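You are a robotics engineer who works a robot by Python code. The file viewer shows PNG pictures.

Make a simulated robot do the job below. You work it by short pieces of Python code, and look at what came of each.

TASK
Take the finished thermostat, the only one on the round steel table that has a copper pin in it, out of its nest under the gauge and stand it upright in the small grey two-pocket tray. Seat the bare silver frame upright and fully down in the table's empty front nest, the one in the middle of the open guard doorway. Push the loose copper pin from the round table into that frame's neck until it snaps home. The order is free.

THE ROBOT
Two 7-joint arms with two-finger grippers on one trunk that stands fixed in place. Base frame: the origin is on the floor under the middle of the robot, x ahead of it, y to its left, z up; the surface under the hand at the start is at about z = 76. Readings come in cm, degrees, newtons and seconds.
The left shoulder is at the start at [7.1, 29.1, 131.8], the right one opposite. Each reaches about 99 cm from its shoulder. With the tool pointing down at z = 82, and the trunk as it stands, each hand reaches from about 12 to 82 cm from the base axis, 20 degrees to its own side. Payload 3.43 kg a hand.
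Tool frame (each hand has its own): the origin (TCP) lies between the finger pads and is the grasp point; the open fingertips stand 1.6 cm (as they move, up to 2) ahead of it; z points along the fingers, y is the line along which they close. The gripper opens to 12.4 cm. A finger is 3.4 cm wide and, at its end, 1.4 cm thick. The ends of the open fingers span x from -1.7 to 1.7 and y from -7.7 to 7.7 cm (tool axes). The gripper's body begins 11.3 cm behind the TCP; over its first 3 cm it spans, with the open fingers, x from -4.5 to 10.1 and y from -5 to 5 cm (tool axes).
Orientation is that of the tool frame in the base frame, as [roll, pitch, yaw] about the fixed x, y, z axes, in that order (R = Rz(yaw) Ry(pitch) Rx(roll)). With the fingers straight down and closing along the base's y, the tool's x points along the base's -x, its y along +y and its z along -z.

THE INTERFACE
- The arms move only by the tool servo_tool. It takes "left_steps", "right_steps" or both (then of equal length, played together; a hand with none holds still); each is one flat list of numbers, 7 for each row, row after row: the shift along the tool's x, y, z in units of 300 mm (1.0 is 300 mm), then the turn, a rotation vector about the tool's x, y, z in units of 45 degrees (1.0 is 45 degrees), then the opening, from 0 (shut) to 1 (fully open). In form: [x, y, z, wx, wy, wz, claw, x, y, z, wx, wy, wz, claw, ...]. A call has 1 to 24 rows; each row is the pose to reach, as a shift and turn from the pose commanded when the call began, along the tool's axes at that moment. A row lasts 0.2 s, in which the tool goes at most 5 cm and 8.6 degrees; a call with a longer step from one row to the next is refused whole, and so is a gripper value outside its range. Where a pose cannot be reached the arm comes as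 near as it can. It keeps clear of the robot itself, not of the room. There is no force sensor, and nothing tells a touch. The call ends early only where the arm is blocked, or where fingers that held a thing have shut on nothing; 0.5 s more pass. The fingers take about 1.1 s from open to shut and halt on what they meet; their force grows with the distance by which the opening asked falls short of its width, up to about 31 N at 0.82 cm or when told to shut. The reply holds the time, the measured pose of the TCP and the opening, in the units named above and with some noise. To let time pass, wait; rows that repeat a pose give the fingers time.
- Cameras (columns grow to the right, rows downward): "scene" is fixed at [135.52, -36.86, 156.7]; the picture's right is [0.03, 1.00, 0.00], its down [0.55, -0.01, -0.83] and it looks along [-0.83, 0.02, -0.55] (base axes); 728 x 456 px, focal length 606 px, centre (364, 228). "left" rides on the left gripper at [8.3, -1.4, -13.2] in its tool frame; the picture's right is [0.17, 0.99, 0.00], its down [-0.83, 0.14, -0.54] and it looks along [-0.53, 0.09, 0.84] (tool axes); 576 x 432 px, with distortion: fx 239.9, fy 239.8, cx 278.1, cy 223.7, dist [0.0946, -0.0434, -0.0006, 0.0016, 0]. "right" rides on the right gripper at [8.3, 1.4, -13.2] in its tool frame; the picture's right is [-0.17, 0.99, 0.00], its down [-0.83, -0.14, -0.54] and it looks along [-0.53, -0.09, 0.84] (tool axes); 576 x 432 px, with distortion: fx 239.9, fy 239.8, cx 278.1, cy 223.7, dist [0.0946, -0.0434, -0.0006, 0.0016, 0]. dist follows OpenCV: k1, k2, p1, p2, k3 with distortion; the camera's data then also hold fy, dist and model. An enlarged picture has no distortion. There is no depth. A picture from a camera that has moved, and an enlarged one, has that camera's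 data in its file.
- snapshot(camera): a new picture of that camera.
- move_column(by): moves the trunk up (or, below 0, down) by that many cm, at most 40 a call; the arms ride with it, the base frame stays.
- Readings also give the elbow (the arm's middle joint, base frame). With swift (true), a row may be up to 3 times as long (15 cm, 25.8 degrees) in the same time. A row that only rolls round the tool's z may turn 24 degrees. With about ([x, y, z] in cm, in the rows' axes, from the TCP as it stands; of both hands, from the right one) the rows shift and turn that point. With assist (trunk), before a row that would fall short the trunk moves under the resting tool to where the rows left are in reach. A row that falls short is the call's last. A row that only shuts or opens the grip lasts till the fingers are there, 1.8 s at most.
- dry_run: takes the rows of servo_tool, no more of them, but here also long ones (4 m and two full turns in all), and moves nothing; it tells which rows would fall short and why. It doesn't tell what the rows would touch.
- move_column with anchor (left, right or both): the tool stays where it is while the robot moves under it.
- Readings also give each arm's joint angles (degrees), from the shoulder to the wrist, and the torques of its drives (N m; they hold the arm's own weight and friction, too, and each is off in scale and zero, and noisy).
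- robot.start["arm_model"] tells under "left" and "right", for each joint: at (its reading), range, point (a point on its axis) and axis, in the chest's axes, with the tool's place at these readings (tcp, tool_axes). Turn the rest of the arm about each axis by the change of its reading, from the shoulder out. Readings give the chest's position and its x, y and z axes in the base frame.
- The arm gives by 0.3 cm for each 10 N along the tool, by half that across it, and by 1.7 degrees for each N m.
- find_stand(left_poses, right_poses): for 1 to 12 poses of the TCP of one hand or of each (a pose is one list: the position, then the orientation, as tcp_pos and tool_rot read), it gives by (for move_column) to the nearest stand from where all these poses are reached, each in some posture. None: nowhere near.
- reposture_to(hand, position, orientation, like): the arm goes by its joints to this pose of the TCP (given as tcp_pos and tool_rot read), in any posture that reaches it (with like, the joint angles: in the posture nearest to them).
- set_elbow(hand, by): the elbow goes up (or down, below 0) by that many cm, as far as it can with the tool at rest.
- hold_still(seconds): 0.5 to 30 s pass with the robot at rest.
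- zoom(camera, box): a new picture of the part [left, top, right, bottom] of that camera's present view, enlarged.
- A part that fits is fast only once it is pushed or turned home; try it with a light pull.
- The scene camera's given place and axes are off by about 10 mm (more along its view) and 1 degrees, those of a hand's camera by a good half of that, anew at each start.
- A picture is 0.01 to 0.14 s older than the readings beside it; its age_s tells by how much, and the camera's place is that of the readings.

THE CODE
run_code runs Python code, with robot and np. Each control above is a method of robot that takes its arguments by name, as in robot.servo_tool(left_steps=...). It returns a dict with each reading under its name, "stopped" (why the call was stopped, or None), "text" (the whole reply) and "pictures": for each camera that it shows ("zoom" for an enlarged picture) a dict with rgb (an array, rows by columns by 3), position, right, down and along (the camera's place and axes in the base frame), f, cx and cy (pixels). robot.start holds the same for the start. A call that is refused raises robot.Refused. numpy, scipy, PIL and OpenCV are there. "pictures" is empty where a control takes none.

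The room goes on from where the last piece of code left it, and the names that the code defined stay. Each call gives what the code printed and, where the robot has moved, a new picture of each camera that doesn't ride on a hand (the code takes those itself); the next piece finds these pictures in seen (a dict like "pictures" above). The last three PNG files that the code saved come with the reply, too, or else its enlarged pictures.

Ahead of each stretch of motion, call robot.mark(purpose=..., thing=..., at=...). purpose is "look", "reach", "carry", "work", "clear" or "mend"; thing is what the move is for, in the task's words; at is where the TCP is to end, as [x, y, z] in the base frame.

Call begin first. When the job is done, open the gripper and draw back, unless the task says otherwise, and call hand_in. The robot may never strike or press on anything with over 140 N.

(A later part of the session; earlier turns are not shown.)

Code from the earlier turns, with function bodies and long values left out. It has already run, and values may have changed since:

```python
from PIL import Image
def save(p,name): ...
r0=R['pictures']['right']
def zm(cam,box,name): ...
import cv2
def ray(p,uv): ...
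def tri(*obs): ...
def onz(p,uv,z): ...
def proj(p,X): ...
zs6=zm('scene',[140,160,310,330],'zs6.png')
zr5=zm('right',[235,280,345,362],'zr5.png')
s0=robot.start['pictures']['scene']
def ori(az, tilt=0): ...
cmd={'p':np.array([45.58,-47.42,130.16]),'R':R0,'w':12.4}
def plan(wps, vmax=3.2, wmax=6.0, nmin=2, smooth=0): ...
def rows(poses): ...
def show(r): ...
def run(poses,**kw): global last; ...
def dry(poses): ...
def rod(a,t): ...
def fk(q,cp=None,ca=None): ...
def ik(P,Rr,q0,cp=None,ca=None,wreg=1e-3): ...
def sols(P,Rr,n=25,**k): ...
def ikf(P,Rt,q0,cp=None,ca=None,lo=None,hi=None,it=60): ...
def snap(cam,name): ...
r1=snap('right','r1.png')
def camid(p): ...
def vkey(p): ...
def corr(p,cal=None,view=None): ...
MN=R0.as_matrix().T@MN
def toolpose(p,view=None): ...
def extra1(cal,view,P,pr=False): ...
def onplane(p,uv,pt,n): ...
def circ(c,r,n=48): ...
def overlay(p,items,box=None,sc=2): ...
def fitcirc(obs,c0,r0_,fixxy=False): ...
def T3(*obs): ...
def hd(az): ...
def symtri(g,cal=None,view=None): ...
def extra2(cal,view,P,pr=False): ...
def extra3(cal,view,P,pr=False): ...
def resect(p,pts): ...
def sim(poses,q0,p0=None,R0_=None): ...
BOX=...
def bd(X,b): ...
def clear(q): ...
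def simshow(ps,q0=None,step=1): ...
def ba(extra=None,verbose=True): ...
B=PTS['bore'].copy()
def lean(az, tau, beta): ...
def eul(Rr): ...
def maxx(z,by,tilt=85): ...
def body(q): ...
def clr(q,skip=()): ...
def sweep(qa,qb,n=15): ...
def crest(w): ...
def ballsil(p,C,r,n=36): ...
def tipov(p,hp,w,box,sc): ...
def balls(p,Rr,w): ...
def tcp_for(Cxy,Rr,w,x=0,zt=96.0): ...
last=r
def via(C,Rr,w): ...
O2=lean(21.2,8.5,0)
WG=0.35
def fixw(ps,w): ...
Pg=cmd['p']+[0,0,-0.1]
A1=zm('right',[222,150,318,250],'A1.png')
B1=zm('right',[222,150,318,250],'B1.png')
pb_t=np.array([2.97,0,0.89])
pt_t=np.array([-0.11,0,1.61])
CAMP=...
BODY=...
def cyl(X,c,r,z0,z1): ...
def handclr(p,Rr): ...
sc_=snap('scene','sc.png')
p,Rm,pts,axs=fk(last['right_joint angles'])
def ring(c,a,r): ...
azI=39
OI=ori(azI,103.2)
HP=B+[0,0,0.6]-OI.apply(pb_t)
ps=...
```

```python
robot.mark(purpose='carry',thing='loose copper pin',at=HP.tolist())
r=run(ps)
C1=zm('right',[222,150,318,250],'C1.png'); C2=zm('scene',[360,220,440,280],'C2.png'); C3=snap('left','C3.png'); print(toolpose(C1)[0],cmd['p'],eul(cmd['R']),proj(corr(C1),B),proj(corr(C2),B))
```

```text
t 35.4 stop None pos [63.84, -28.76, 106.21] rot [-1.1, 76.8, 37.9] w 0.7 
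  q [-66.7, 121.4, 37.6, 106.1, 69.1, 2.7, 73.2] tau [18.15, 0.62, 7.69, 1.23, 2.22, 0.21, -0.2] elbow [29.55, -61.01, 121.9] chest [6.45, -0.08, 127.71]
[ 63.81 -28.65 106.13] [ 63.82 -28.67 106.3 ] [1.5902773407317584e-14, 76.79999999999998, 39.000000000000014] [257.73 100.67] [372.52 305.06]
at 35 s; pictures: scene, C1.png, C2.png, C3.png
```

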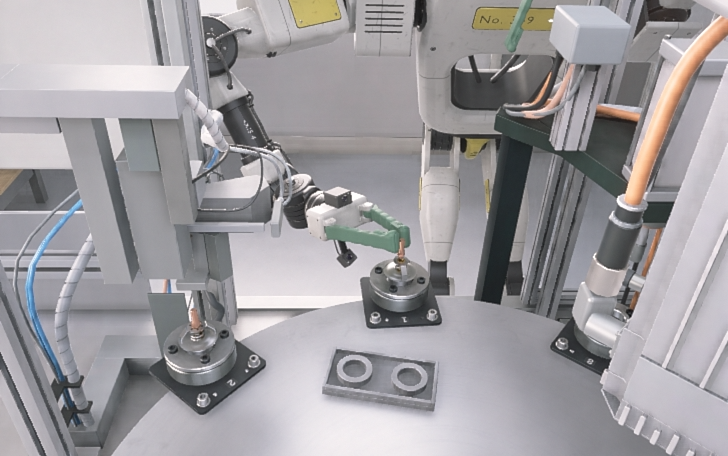

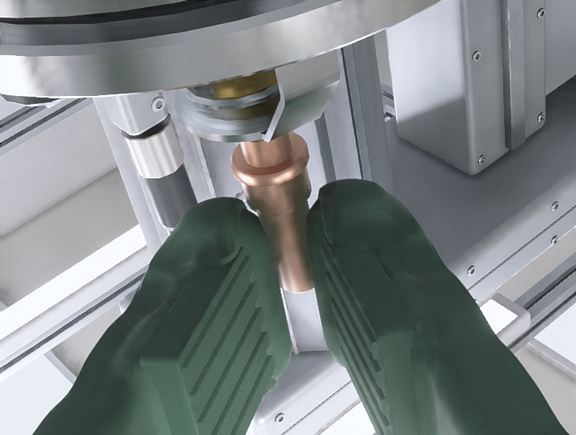

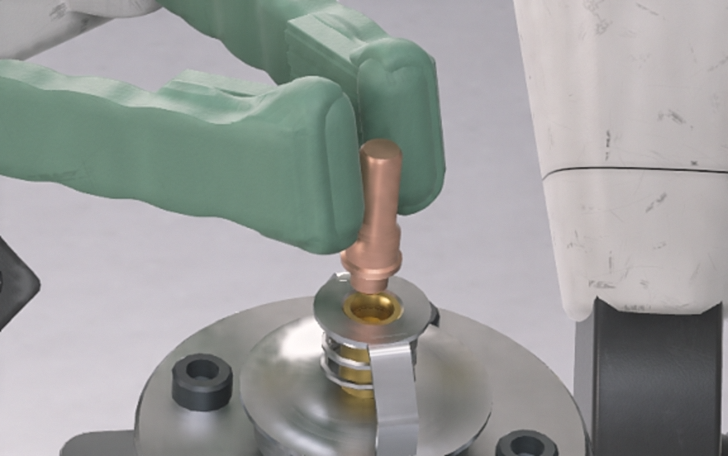

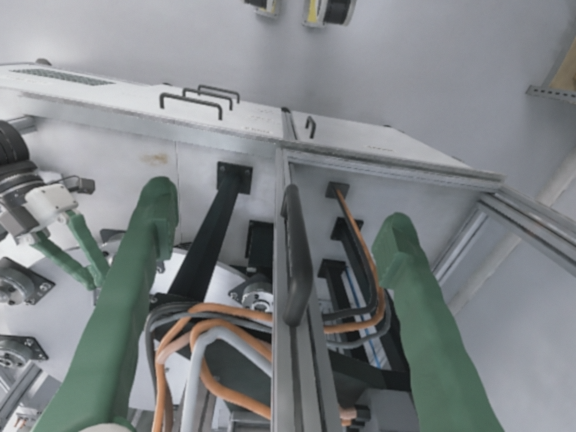

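```python
D1=zm('right',[243,155,299,220],'D1.png'); D2=zm('scene',[380,234,424,272],'D2.png')
t,Rt=toolpose(D1)
def pinmodel(b,tp):
    a=(tp-b)/np.linalg.norm(tp-b);return [ring(b+s*a,a,r) for s,r in ((0.05,.34),(0.48,.6),(1.35,.51),(3.15,.40))]
b_,t_=t+Rt@pb_t,t+Rt@pt_t;print(b_,t_,B)
fr=[circ(B,1.15),np.r_[circ(B-[0,0,.12],1.15),circ(B,0.55)]]
Image.fromarray(overlay(D1,pinmodel(b_,t_)+fr,[130,0,450,435],2.4)).save('ov1.png')
Image.fromarray(overlay(D2,pinmodel(b_,t_)+fr,[220,20,490,420],2.6)).save('ov2.png')
```

```text
[ 65.01 -27.68 103.44] [ 65.   -27.68 106.6 ] [ 65.02 -27.69 103.01]
at 35 s; pictures: D2.png, ov1.png, ov2.png
```

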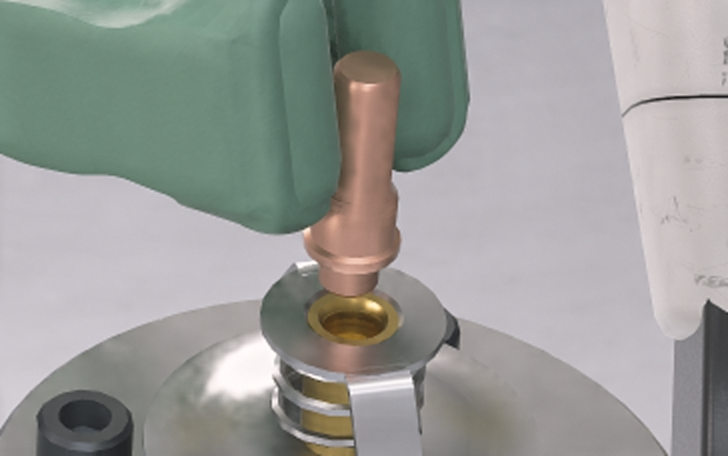

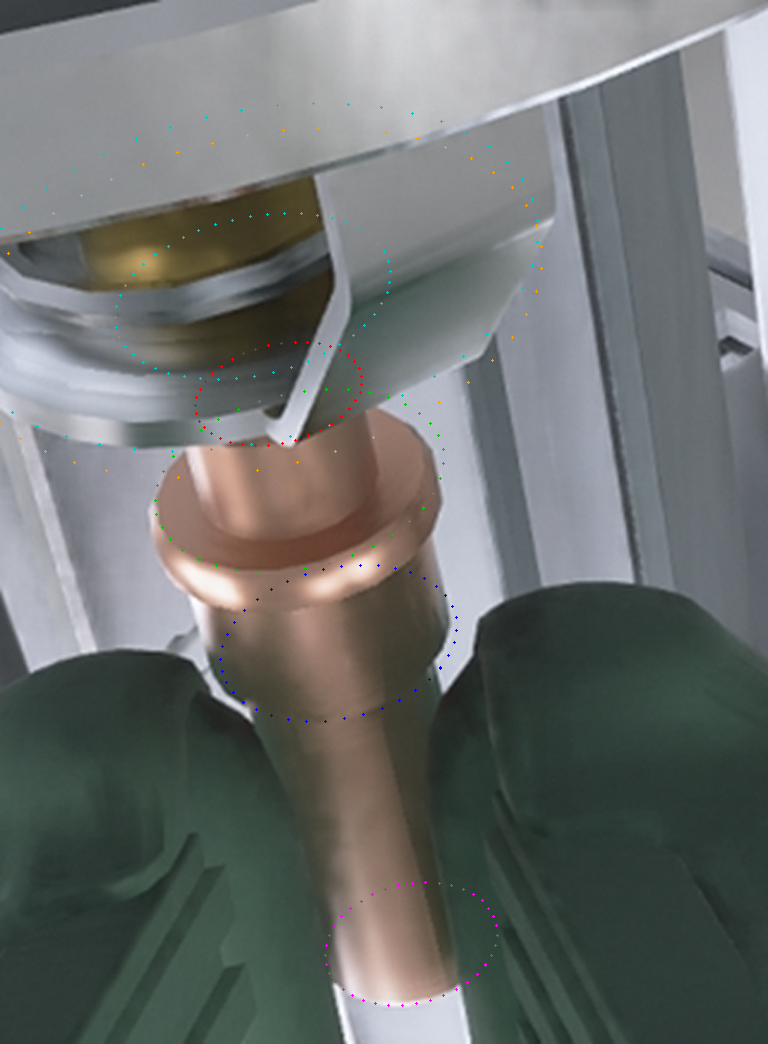

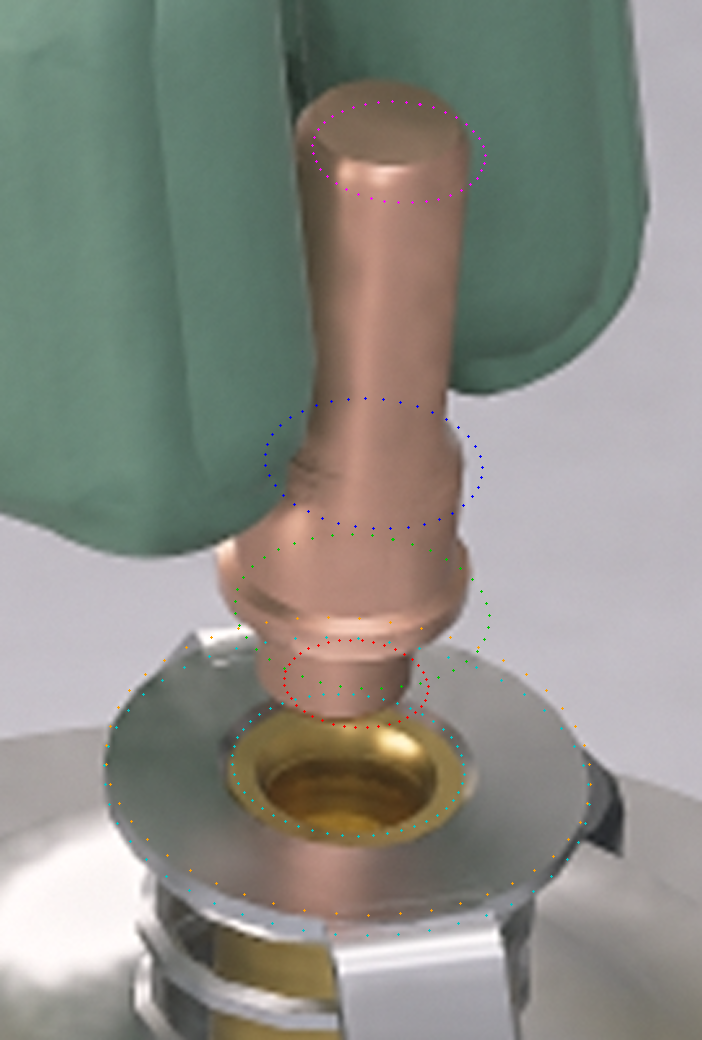

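```python
D3=zm('right',[232,150,300,205],'D3.png'); D4=zm('left',[70,255,140,315],'D4.png')
def frm(Bc): return [circ(Bc,1.15,90),circ(Bc-[0,0,.12],1.15,90),np.concatenate([circ(Bc-[0,0,d],0.72,30) for d in (.2,.5,.8)])]
Image.fromarray(np.vstack([overlay(D3,frm(B+d),[80,60,480,290],2.6) for d in (np.zeros(3),np.array([.23,.07,0.02]))])).save('ov1.png')
```

```text
at 35 s; pictures: D3.png, D4.png, ov1.png
```

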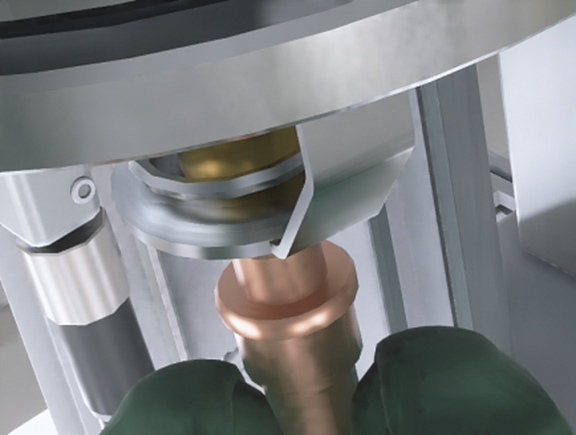

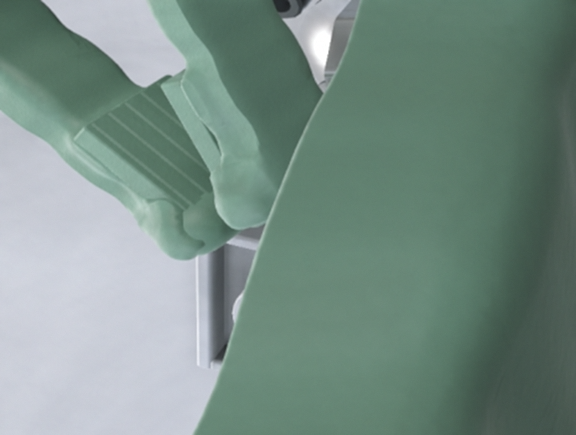

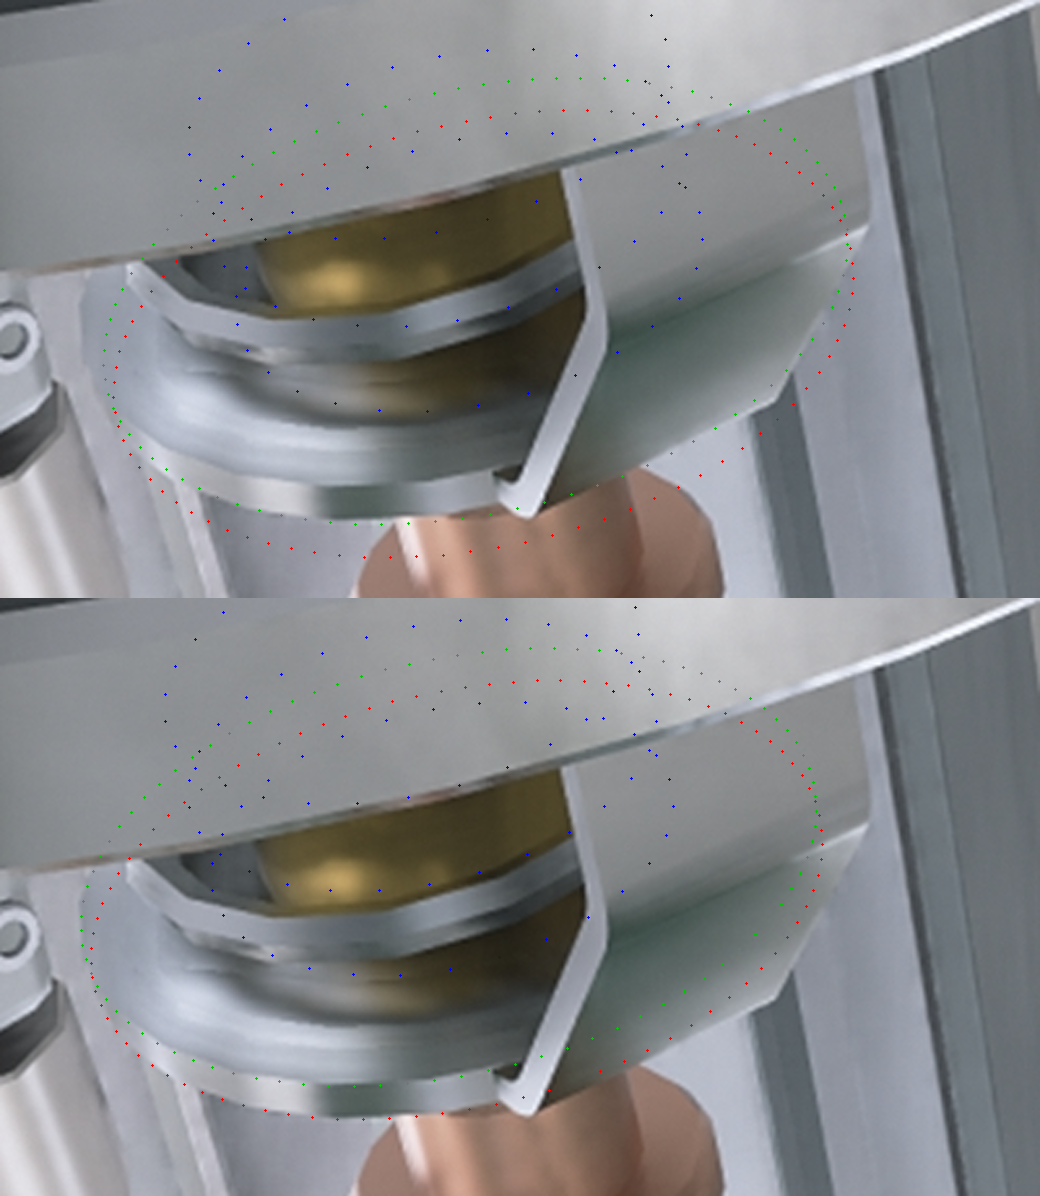

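```python
H2=HP+[0.22,0.06,0]
robot.mark(purpose='work',thing='loose copper pin',at=(H2-[0,0,1.1]).tolist())
r=run([(H2+[0,0,-0.1],OI,WG),(H2+[0,0,-0.32],OI,WG),(H2+[0,0,-0.48],OI,WG)])
def look(tag):
    a=zm('right',[232,150,300,205],tag+'a.png'); b=zm('scene',[380,234,424,272],tag+'b.png');t,Rt=toolpose(a);print('tip by readings',t+Rt@pb_t,'cmd',cmd['p']+cmd['R'].apply(pb_t));return a,b
E1,E2=look('E')
```

```text
t 36.5 stop None pos [64.1, -28.72, 105.78] rot [-1.0, 76.9, 38.0] w 0.7 
  q [-66.7, 122.5, 36.5, 105.0, 70.4, 2.3, 73.8] tau [18.58, -0.04, 7.17, 1.11, 2.3, 0.13, -0.2] elbow [29.95, -60.43, 121.62] chest [6.46, -0.06, 127.68]
tip by readings [ 65.18 -27.65 102.92] cmd [ 65.24 -27.63 103.13]
at 36 s; pictures: scene, Ea.png, Eb.png
```

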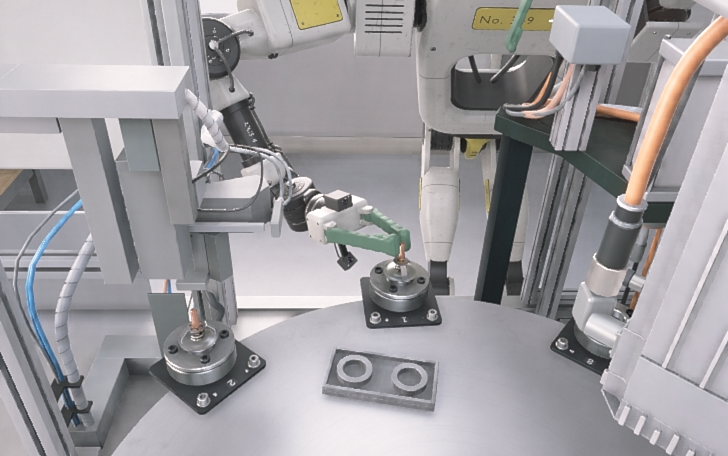

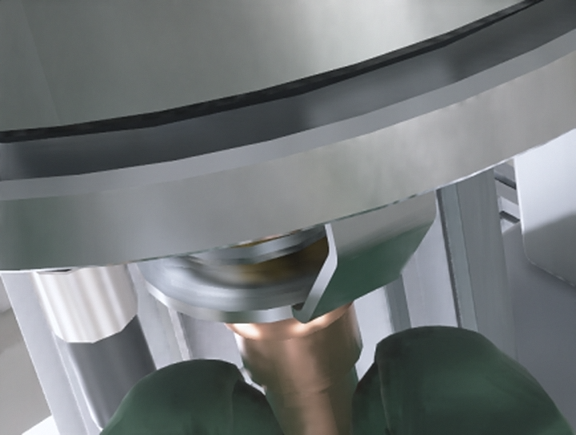

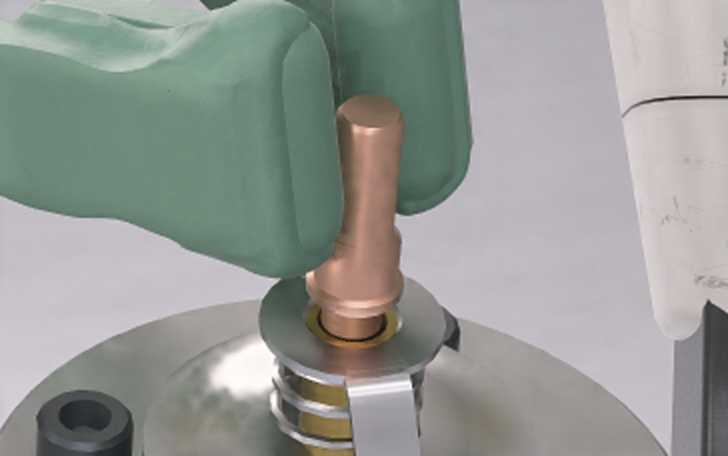

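```python
tau0=np.array(last['right_joint torques'])
def force(r,t0):
    p,Rm,pts,axs=fk(r['right_joint angles']);J=np.cross(axs,(p-pts)/100)
    w=np.array([.5,.5,.5,.7,1.5,1.5,1.5]);return np.linalg.lstsq(J*w[:,None],(np.array(r['right_joint torques'])-t0)*w,rcond=None)[0]
H3=cmd['p'].copy()
robot.mark(purpose='work',thing='loose copper pin',at=(H3-[0,0,.62]).tolist())
r=run([(H3-[0,0,d],OI,WG) for d in (0.15,0.32,0.48,0.62)]);print('F',force(r,tau0))
F1,F2=look('F');print('home top at',proj(corr(F2),B+[0,0,2.76]))
```

```text
t 37.6 stop None pos [64.04, -28.61, 105.48] rot [-1.2, 76.5, 37.8] w 0.7 
  q [-66.5, 123.9, 34.6, 104.0, 72.7, 1.8, 74.2] tau [16.45, 1.01, 5.19, -0.24, 0.91, -0.06, -0.13] elbow [30.94, -59.77, 121.72] chest [6.41, -0.06, 127.66]
F [ 1.92  1.06 -4.41]
tip by readings [ 65.09 -27.68 102.61] cmd [ 65.24 -27.63 102.51]
home top at [367.47 133.33]
at 38 s; pictures: scene, Fa.png, Fb.png
```

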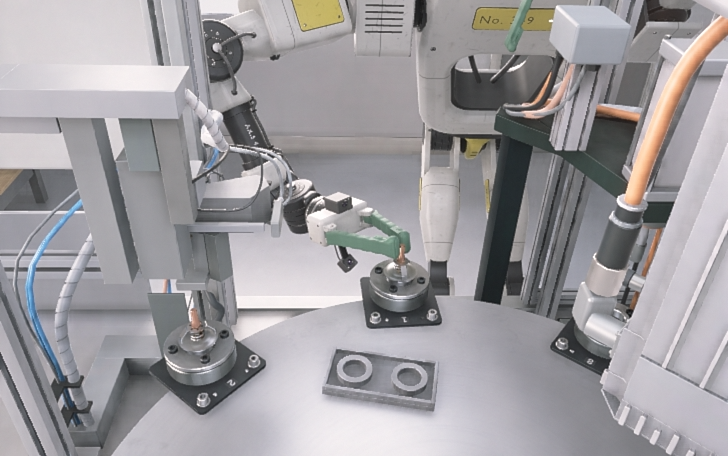

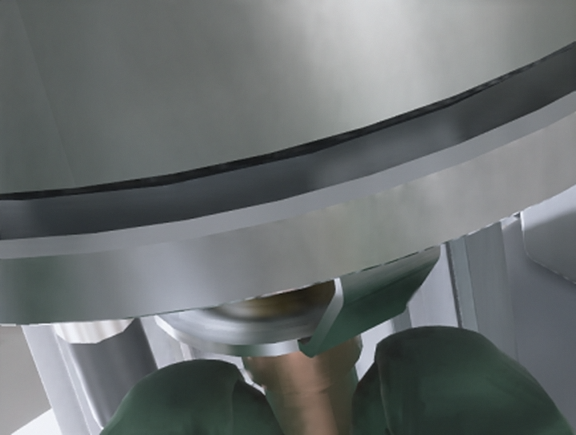

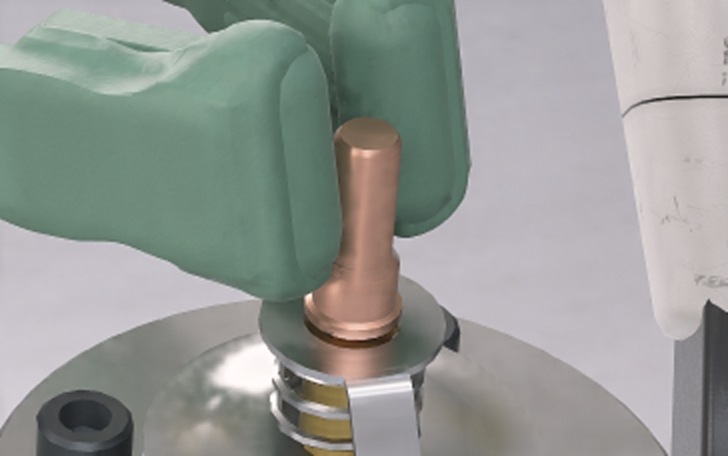

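```python
H4=cmd['p'].copy()
ps=[(H4+np.array([0.12,0.03,-0.65])*s,OI,WG) for s in (0.33,0.67,1)]
r=dry(ps+[(H4+[0.2,0,-1.5],OI,WG)])
robot.mark(purpose='work',thing='loose copper pin',at=ps[-1][0].tolist())
r=run(ps);print('F',force(r,tau0))
G1,G2=look('G')
Image.fromarray(np.hstack([cv2.resize(np.asarray(p['rgb'])[90:400,250:460],None,fx=3,fy=3,interpolation=cv2.INTER_CUBIC) for p in (F2,G2)])).save('cmp.png')
```

```text
every row is in reach
t 38.6 stop None pos [64.1, -28.63, 105.42] rot [-1.6, 76.0, 37.3] w 0.7 
  q [-66.3, 125.5, 32.6, 102.7, 75.4, 1.1, 75.0] tau [11.87, 1.68, 1.12, -1.39, -2.17, -0.82, -0.18] elbow [31.37, -59.53, 121.11] chest [6.28, -0.09, 127.51]
F [  4.66   2.12 -14.01]
tip by readings [ 65.36 -27.59 102.52] cmd [ 65.36 -27.6  101.86]
at 39 s; pictures: scene, Ga.png, Gb.png, cmp.png
```

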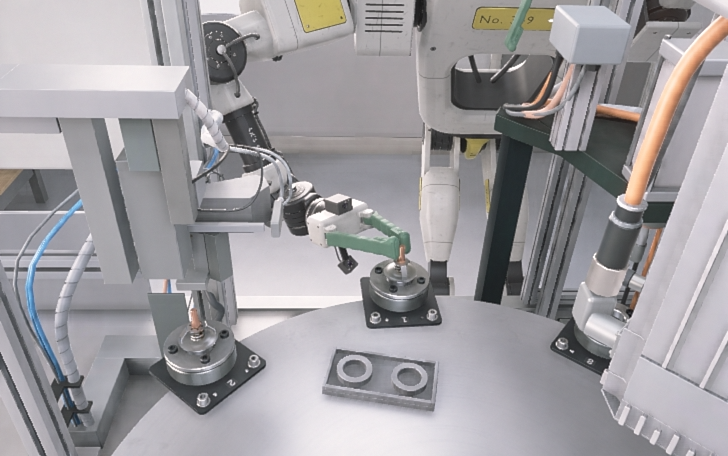

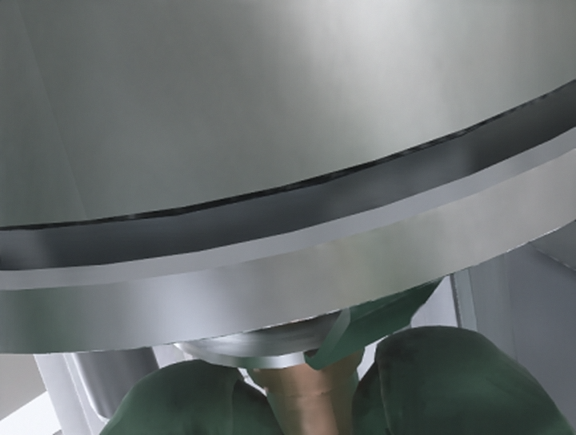

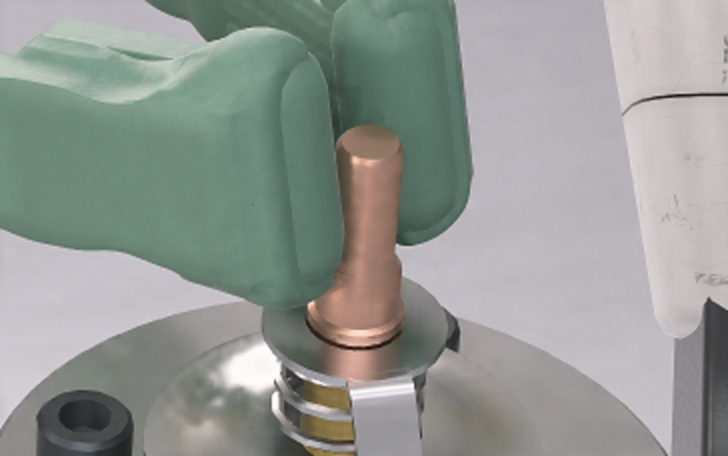

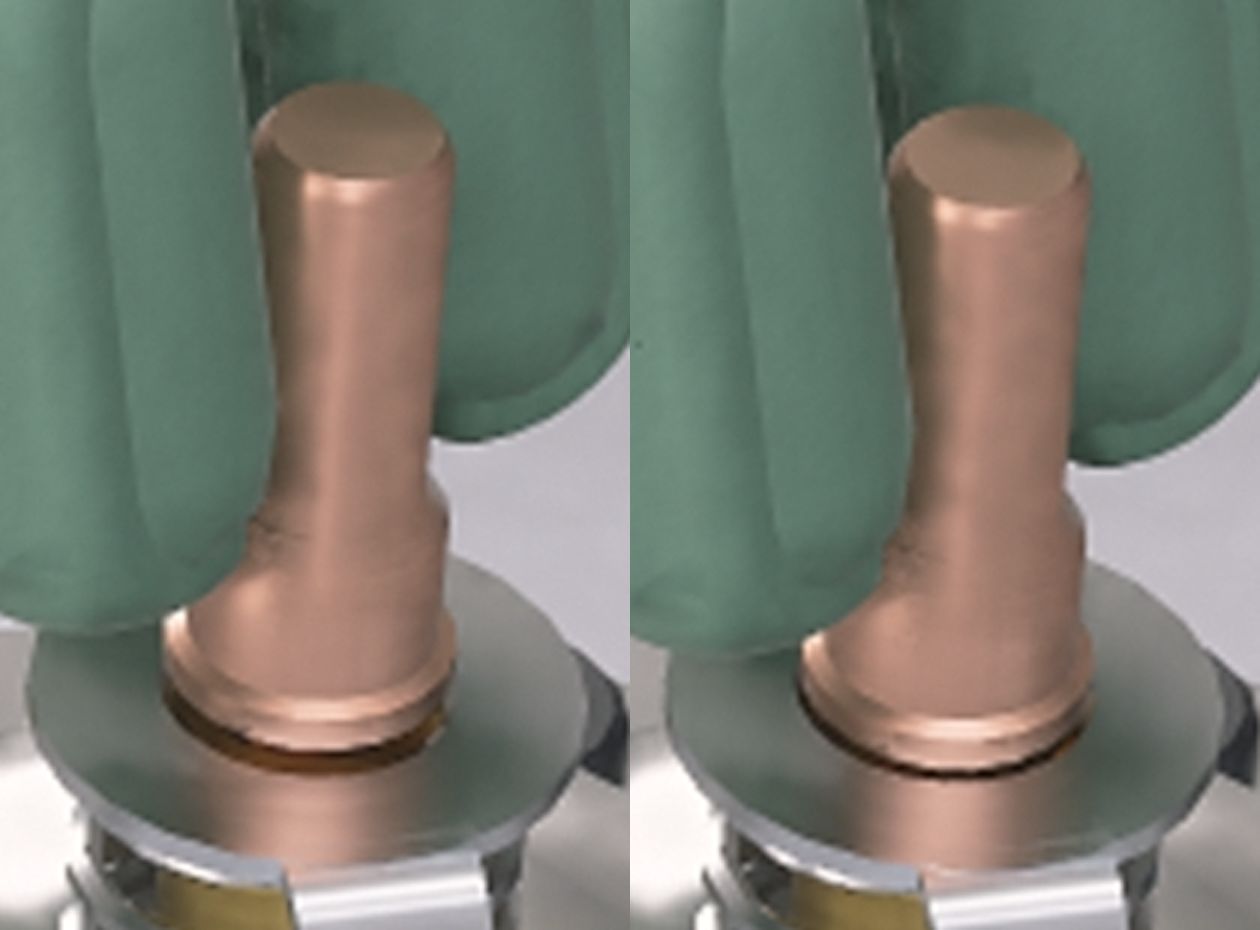

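```python
H5=cmd['p'].copy()
ps=[(H5+[-0.05,-0.01,0.4],OI,WG),(H5+[-0.11,-0.02,0.8],OI,WG),(H5+[-0.11,-0.02,1.05],OI,WG),(H5+[-0.11,-0.02,1.2],OI,WG)]
robot.mark(purpose='work',thing='loose copper pin',at=ps[-1][0].tolist())
r=run(ps);print('F',force(r,tau0))
I1,I2=look('I')
I3=zm('scene',[360,235,440,295],'I3.png')
Image.fromarray(np.hstack([cv2.resize(np.asarray(p['rgb'])[70:420,240:470],None,fx=2.6,fy=2.6,interpolation=cv2.INTER_CUBIC) for p in (G2,I2)])).save('cmp.png')
```

```text
t 39.7 stop None pos [64.11, -28.7, 105.71] rot [-1.0, 76.8, 38.0] w 0.7 
  q [-64.5, 124.6, 31.9, 104.5, 73.7, 0.8, 74.5] tau [20.01, 0.46, 6.6, 0.71, 2.35, 0.2, -0.19] elbow [31.22, -59.75, 122.37] chest [6.39, -0.04, 127.62]
F [1.16 0.63 0.46]
tip by readings [ 65.17 -27.52 102.82] cmd [ 65.25 -27.62 103.06]
at 40 s; pictures: scene, Ib.png, I3.png, cmp.png
```

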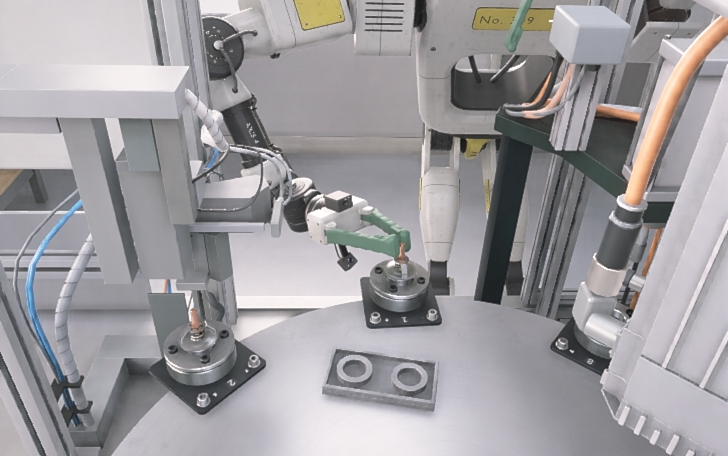

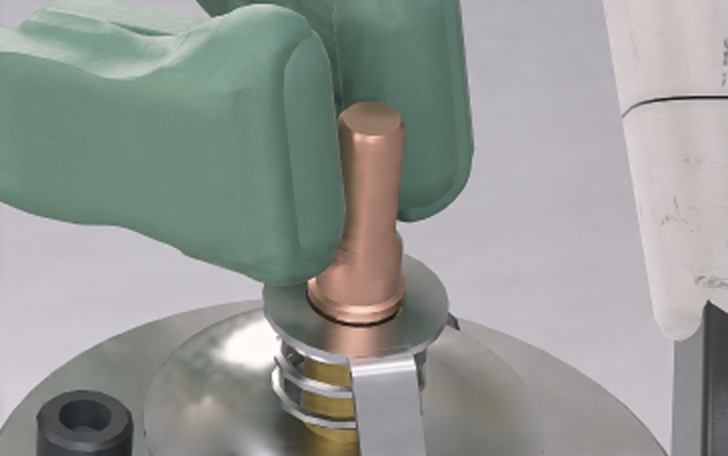

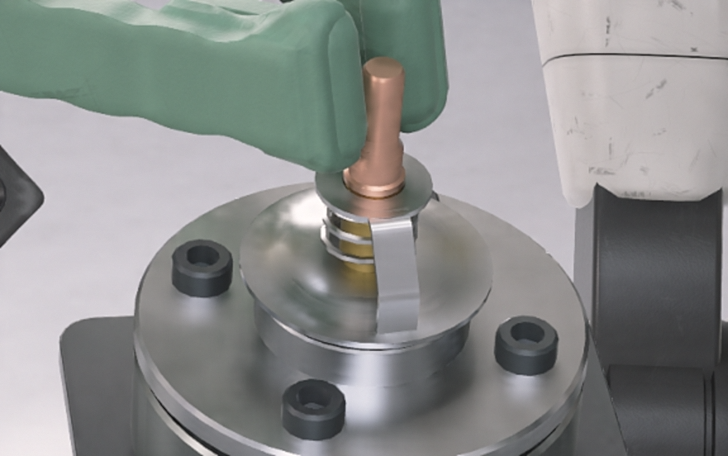

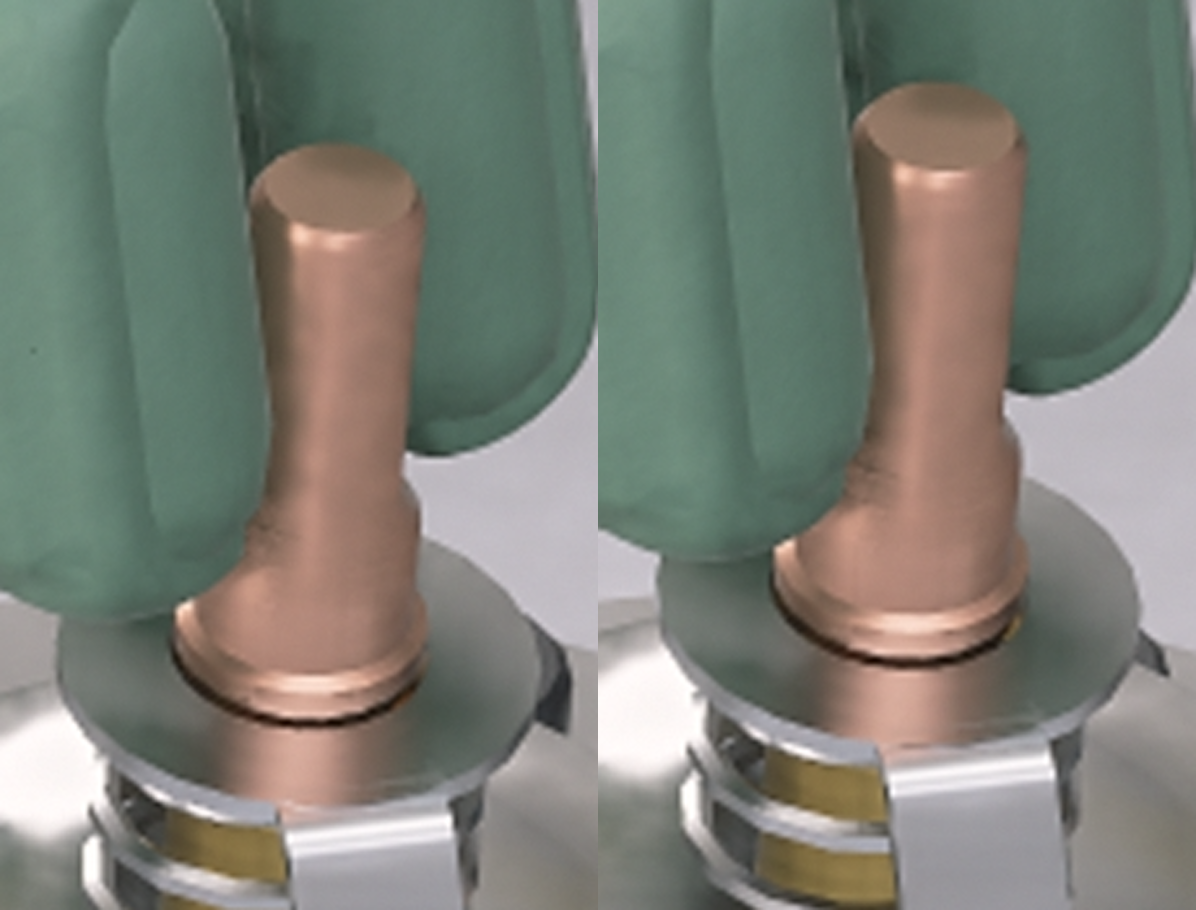

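```python
H6=cmd['p'].copy()
ps=[(H6+[-0.02,-0.01,-0.25],OI,WG),(H6+[-0.03,-0.02,-0.5],OI,WG)]
robot.mark(purpose='work',thing='bare silver frame',at=ps[-1][0].tolist())
r=run(ps);print('F',force(r,tau0))
J3=zm('scene',[360,235,440,295],'J3.png')
TH=np.array([78.70,-55.04,103.0])
for TA_,TT in ((-40,64),(-47,64),(-53,64)):
    OT=ori(TA_,TT);TG=TH-0.8*hd(TA_)+[0,0,0.7]
    Tpre=TG-5.5*hd(TA_)+[0,0,0.6]
    c0=cmd['p'].copy()
    ps=plan([(c0-3.0*hd(39)+[0,0,1.0],ori(36,98),2.8),([62.5,-36.5,106.8],ori(10,80),3.5),([68.5,-44.5,105.6],ori(-22,67),4),(Tpre,OT,4.2)],vmax=2.6,wmax=7.5)
    print(TA_,len(ps));ext=[(TG,OT,4),(TG+[0,0,1.4],OT,0)]
    dry(ps+ext)
    if TA_==-47:
        simshow(ps+ext,step=2)
        for p,Rr,w in ps[::2]+ext:print(handclr(p,Rr))
    else: print(sim(ps+ext,last['right_joint angles'])[-2],clear(sim(ps+ext,last['right_joint angles'])[-2][0]),handclr(*ext[1][:2]))
```

```text
t 40.3 stop None pos [64.1, -28.75, 105.38] rot [-1.0, 76.7, 38.1] w 0.7 
  q [-65.3, 124.9, 32.1, 103.9, 74.3, 1.0, 74.7] tau [17.65, 1.09, 5.54, -0.28, 1.41, 0.04, -0.14] elbow [31.07, -59.74, 121.77] chest [6.38, -0.04, 127.63]
F [ 2.05  1.   -2.82]
-40 16
every row is in reach
(array([-64.12, 129.25,  86.69,  88.17, -57.98, -63.18, 151.03]), np.float64(0.004528751273435874)) [('post', 6.0), ('table', 6.6), ('block', 6.7)] [('cab', 0.8), ('house', 1.7), ('gpost', 2.6)]
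-47 16
right hand would fall short: row 13, 14, 15, 16, 17 (row 13: joint 1, 5, 7 at its end (1 is at the shoulder); short by 0.9 cm and 3.0 degrees; another posture of the arm reaches the last pose; with assist the robot looks for a place from which the rows are in reach)
[ 63.4 -29.  105.5] [-64. 123.  31. 106.  73.   1.  74.] 0.01 [ 30.6 -60.2 122.6] [('table', 5.3), ('btn', 6.1), ('ctl', 7.5)]
[ 61.7 -31.5 106.4] [-53. 116.  25. 117.  63.  -5.  70.] 0.0 [ 26.3 -63.2 126. ] [('btn', 7.9), ('table', 8.2), ('ctl', 9.6)]
[ 62.  -34.2 106.7] [-44. 111.  23. 126.  54. -22.  68.] 0.0 [ 23.5 -64.5 127.9] [('btn', 9.7), ('table', 10.0), ('ctl', 11.5)]
[ 62.6 -37.  106.8] [-41. 112.  24. 132.  49. -43.  69.] 0.0 [ 23.7 -64.4 129.1] [('btn', 9.9), ('table', 10.9), ('ctl', 11.9)]
[ 64.7 -40.3 106.4] [-33. 116.  26. 131.  29. -61.  91.] 0.01 [ 25.6 -63.  132.4] [('btn', 8.6), ('table', 9.9), ('ctl', 10.3)]
[ 67.8 -43.7 105.8] [-37. 123.  50. 123. -44. -66. 156.] 0.01 [ 30.4 -59.8 133.8] [('btn', 6.6), ('ctl', 8.0), ('table', 8.3)]
[ 70.9 -47.  105.1] [-66. 127.  91. 109. -81. -69. 172.] 0.69 [ 33.9 -57.8 124.2] [('ctl', 6.6), ('btn', 7.2), ('table', 7.6)]
[ 73.9 -50.  104.4] [-66. 133.  93.  92. -81. -67. 172.] 2.46 [ 36.9 -54.8 124. ] [('table', 7.3), ('post', 7.8), ('house', 8.4)]
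[ 78.2 -54.5 103.7] [-65. 136.  90.  81. -72. -66. 164.] 0.0 [ 37.9 -53.7 124.1] [('house', 6.5), ('block', 6.6), ('table', 6.6)]
[ 78.2 -54.5 105.1] [-64. 136.  91.  81. -74. -66. 165.] 0.01 [ 37.9 -53.7 124.6] [('house', 5.4), ('cab', 5.8), ('block', 6.6)]
[('n1p', 4.7), ('n1', 7.8), ('table', 9.5)]
[('n1p', 7.8), ('post', 10.8), ('n1', 11.6)]
[('n1p', 10.3), ('post', 11.8), ('n1', 12.9)]
[('n1p', 11.1), ('post', 12.2), ('n1', 12.7)]
[('n1p', 9.5), ('fr', 10.6), ('n1', 11.0)]
[('n1p', 6.4), ('fr', 7.6), ('n1', 8.1)]
[('n1p', 4.3), ('n1', 4.8), ('fr', 6.5)]
[('n1', 2.4), ('cab', 3.2), ('n1p', 3.9)]
[('house', 1.7), ('cab', 1.8), ('block', 3.1)]
[('cab', 0.4), ('house', 1.1), ('block', 3.1)]
-53 17
right hand would fall short: row 13, 14, 15, 16, 17, 18, 19 (row 13: joint 1, 5, 7 at its end (1 is at the shoulder); short by 0.9 cm and 4.0 degrees; another posture of the arm reaches the last pose; with assist the robot looks for a place from which the rows are in reach)
(array([-66.  , 141.03,  92.45,  73.25, -80.65, -67.52, 172.  ]), np.float64(0.19758423883781212)) [('house', 5.9), ('cab', 6.1), ('block', 6.5)] [('cab', 0.4), ('house', 0.4), ('block', 2.8)]
at 40 s; pictures: scene, J3.png
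```

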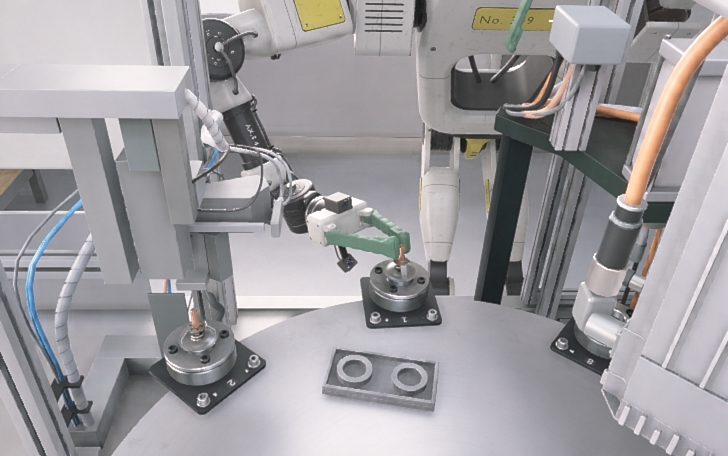

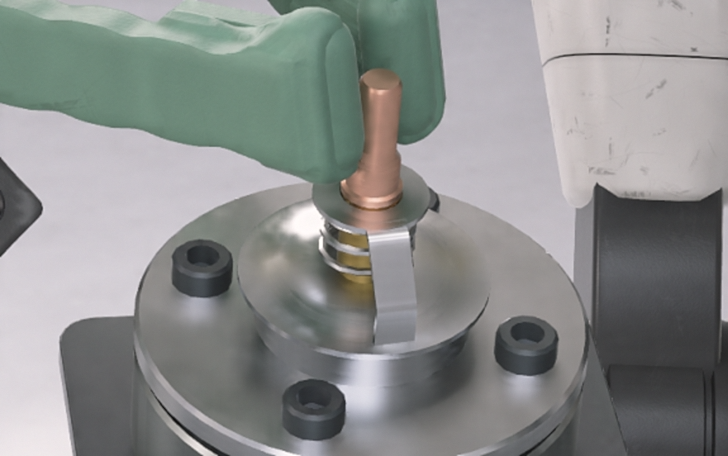

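```python
K1=zm('scene',[165,225,286,330],'K1.png')
def edges(b,n=25):
    lo_,hi_=np.array(b[0],float),np.array(b[1],float);o=[]
    for x in (lo_[0],hi_[0]):
        for y in (lo_[1],hi_[1]):o.append(np.linspace([x,y,lo_[2]],[x,y,min(hi_[2],135)],n*3))
    return o
Image.fromarray(np.hstack([overlay(r1,edges(BOX['gpost']),[0,0,200,260],3),overlay(r0,edges(BOX['gpost'])+edges(BOX['post']),[80,110,280,370],3)])).save('ov1.png')
Image.fromarray(np.hstack([overlay(s0,edges(BOX['gpost']),[130,0,300,330],3),overlay(s0,edges(BOX['post']),[130,0,300,330],3)])).save('ov2.png')
for z in (116,116.5,117): print(z,[onz(corr(zs6),uv,z) for uv in ((491,207),(511,207),(521,150))],onz(corr(zr5),(432,195),z),onz(corr(zr5),(450,325),z))
```

```text
116 [array([ 77.37, -44.75, 116.  ]), array([ 77.37, -43.88, 116.  ]), array([ 72.84, -43.78, 116.  ])] [ 75.56 -44.58 116.  ] [ 83.53 -44.47 116.  ]
116.5 [array([ 78.07, -44.66, 116.5 ]), array([ 78.06, -43.8 , 116.5 ]), array([ 73.59, -43.7 , 116.5 ])] [ 74.87 -44.6  116.5 ] [ 82.69 -44.49 116.5 ]
117 [array([ 78.76, -44.57, 117.  ]), array([ 78.76, -43.71, 117.  ]), array([ 74.34, -43.62, 117.  ])] [ 74.17 -44.61 117.  ] [ 81.85 -44.51 117.  ]
at 40 s; pictures: K1.png, ov1.png, ov2.png
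```

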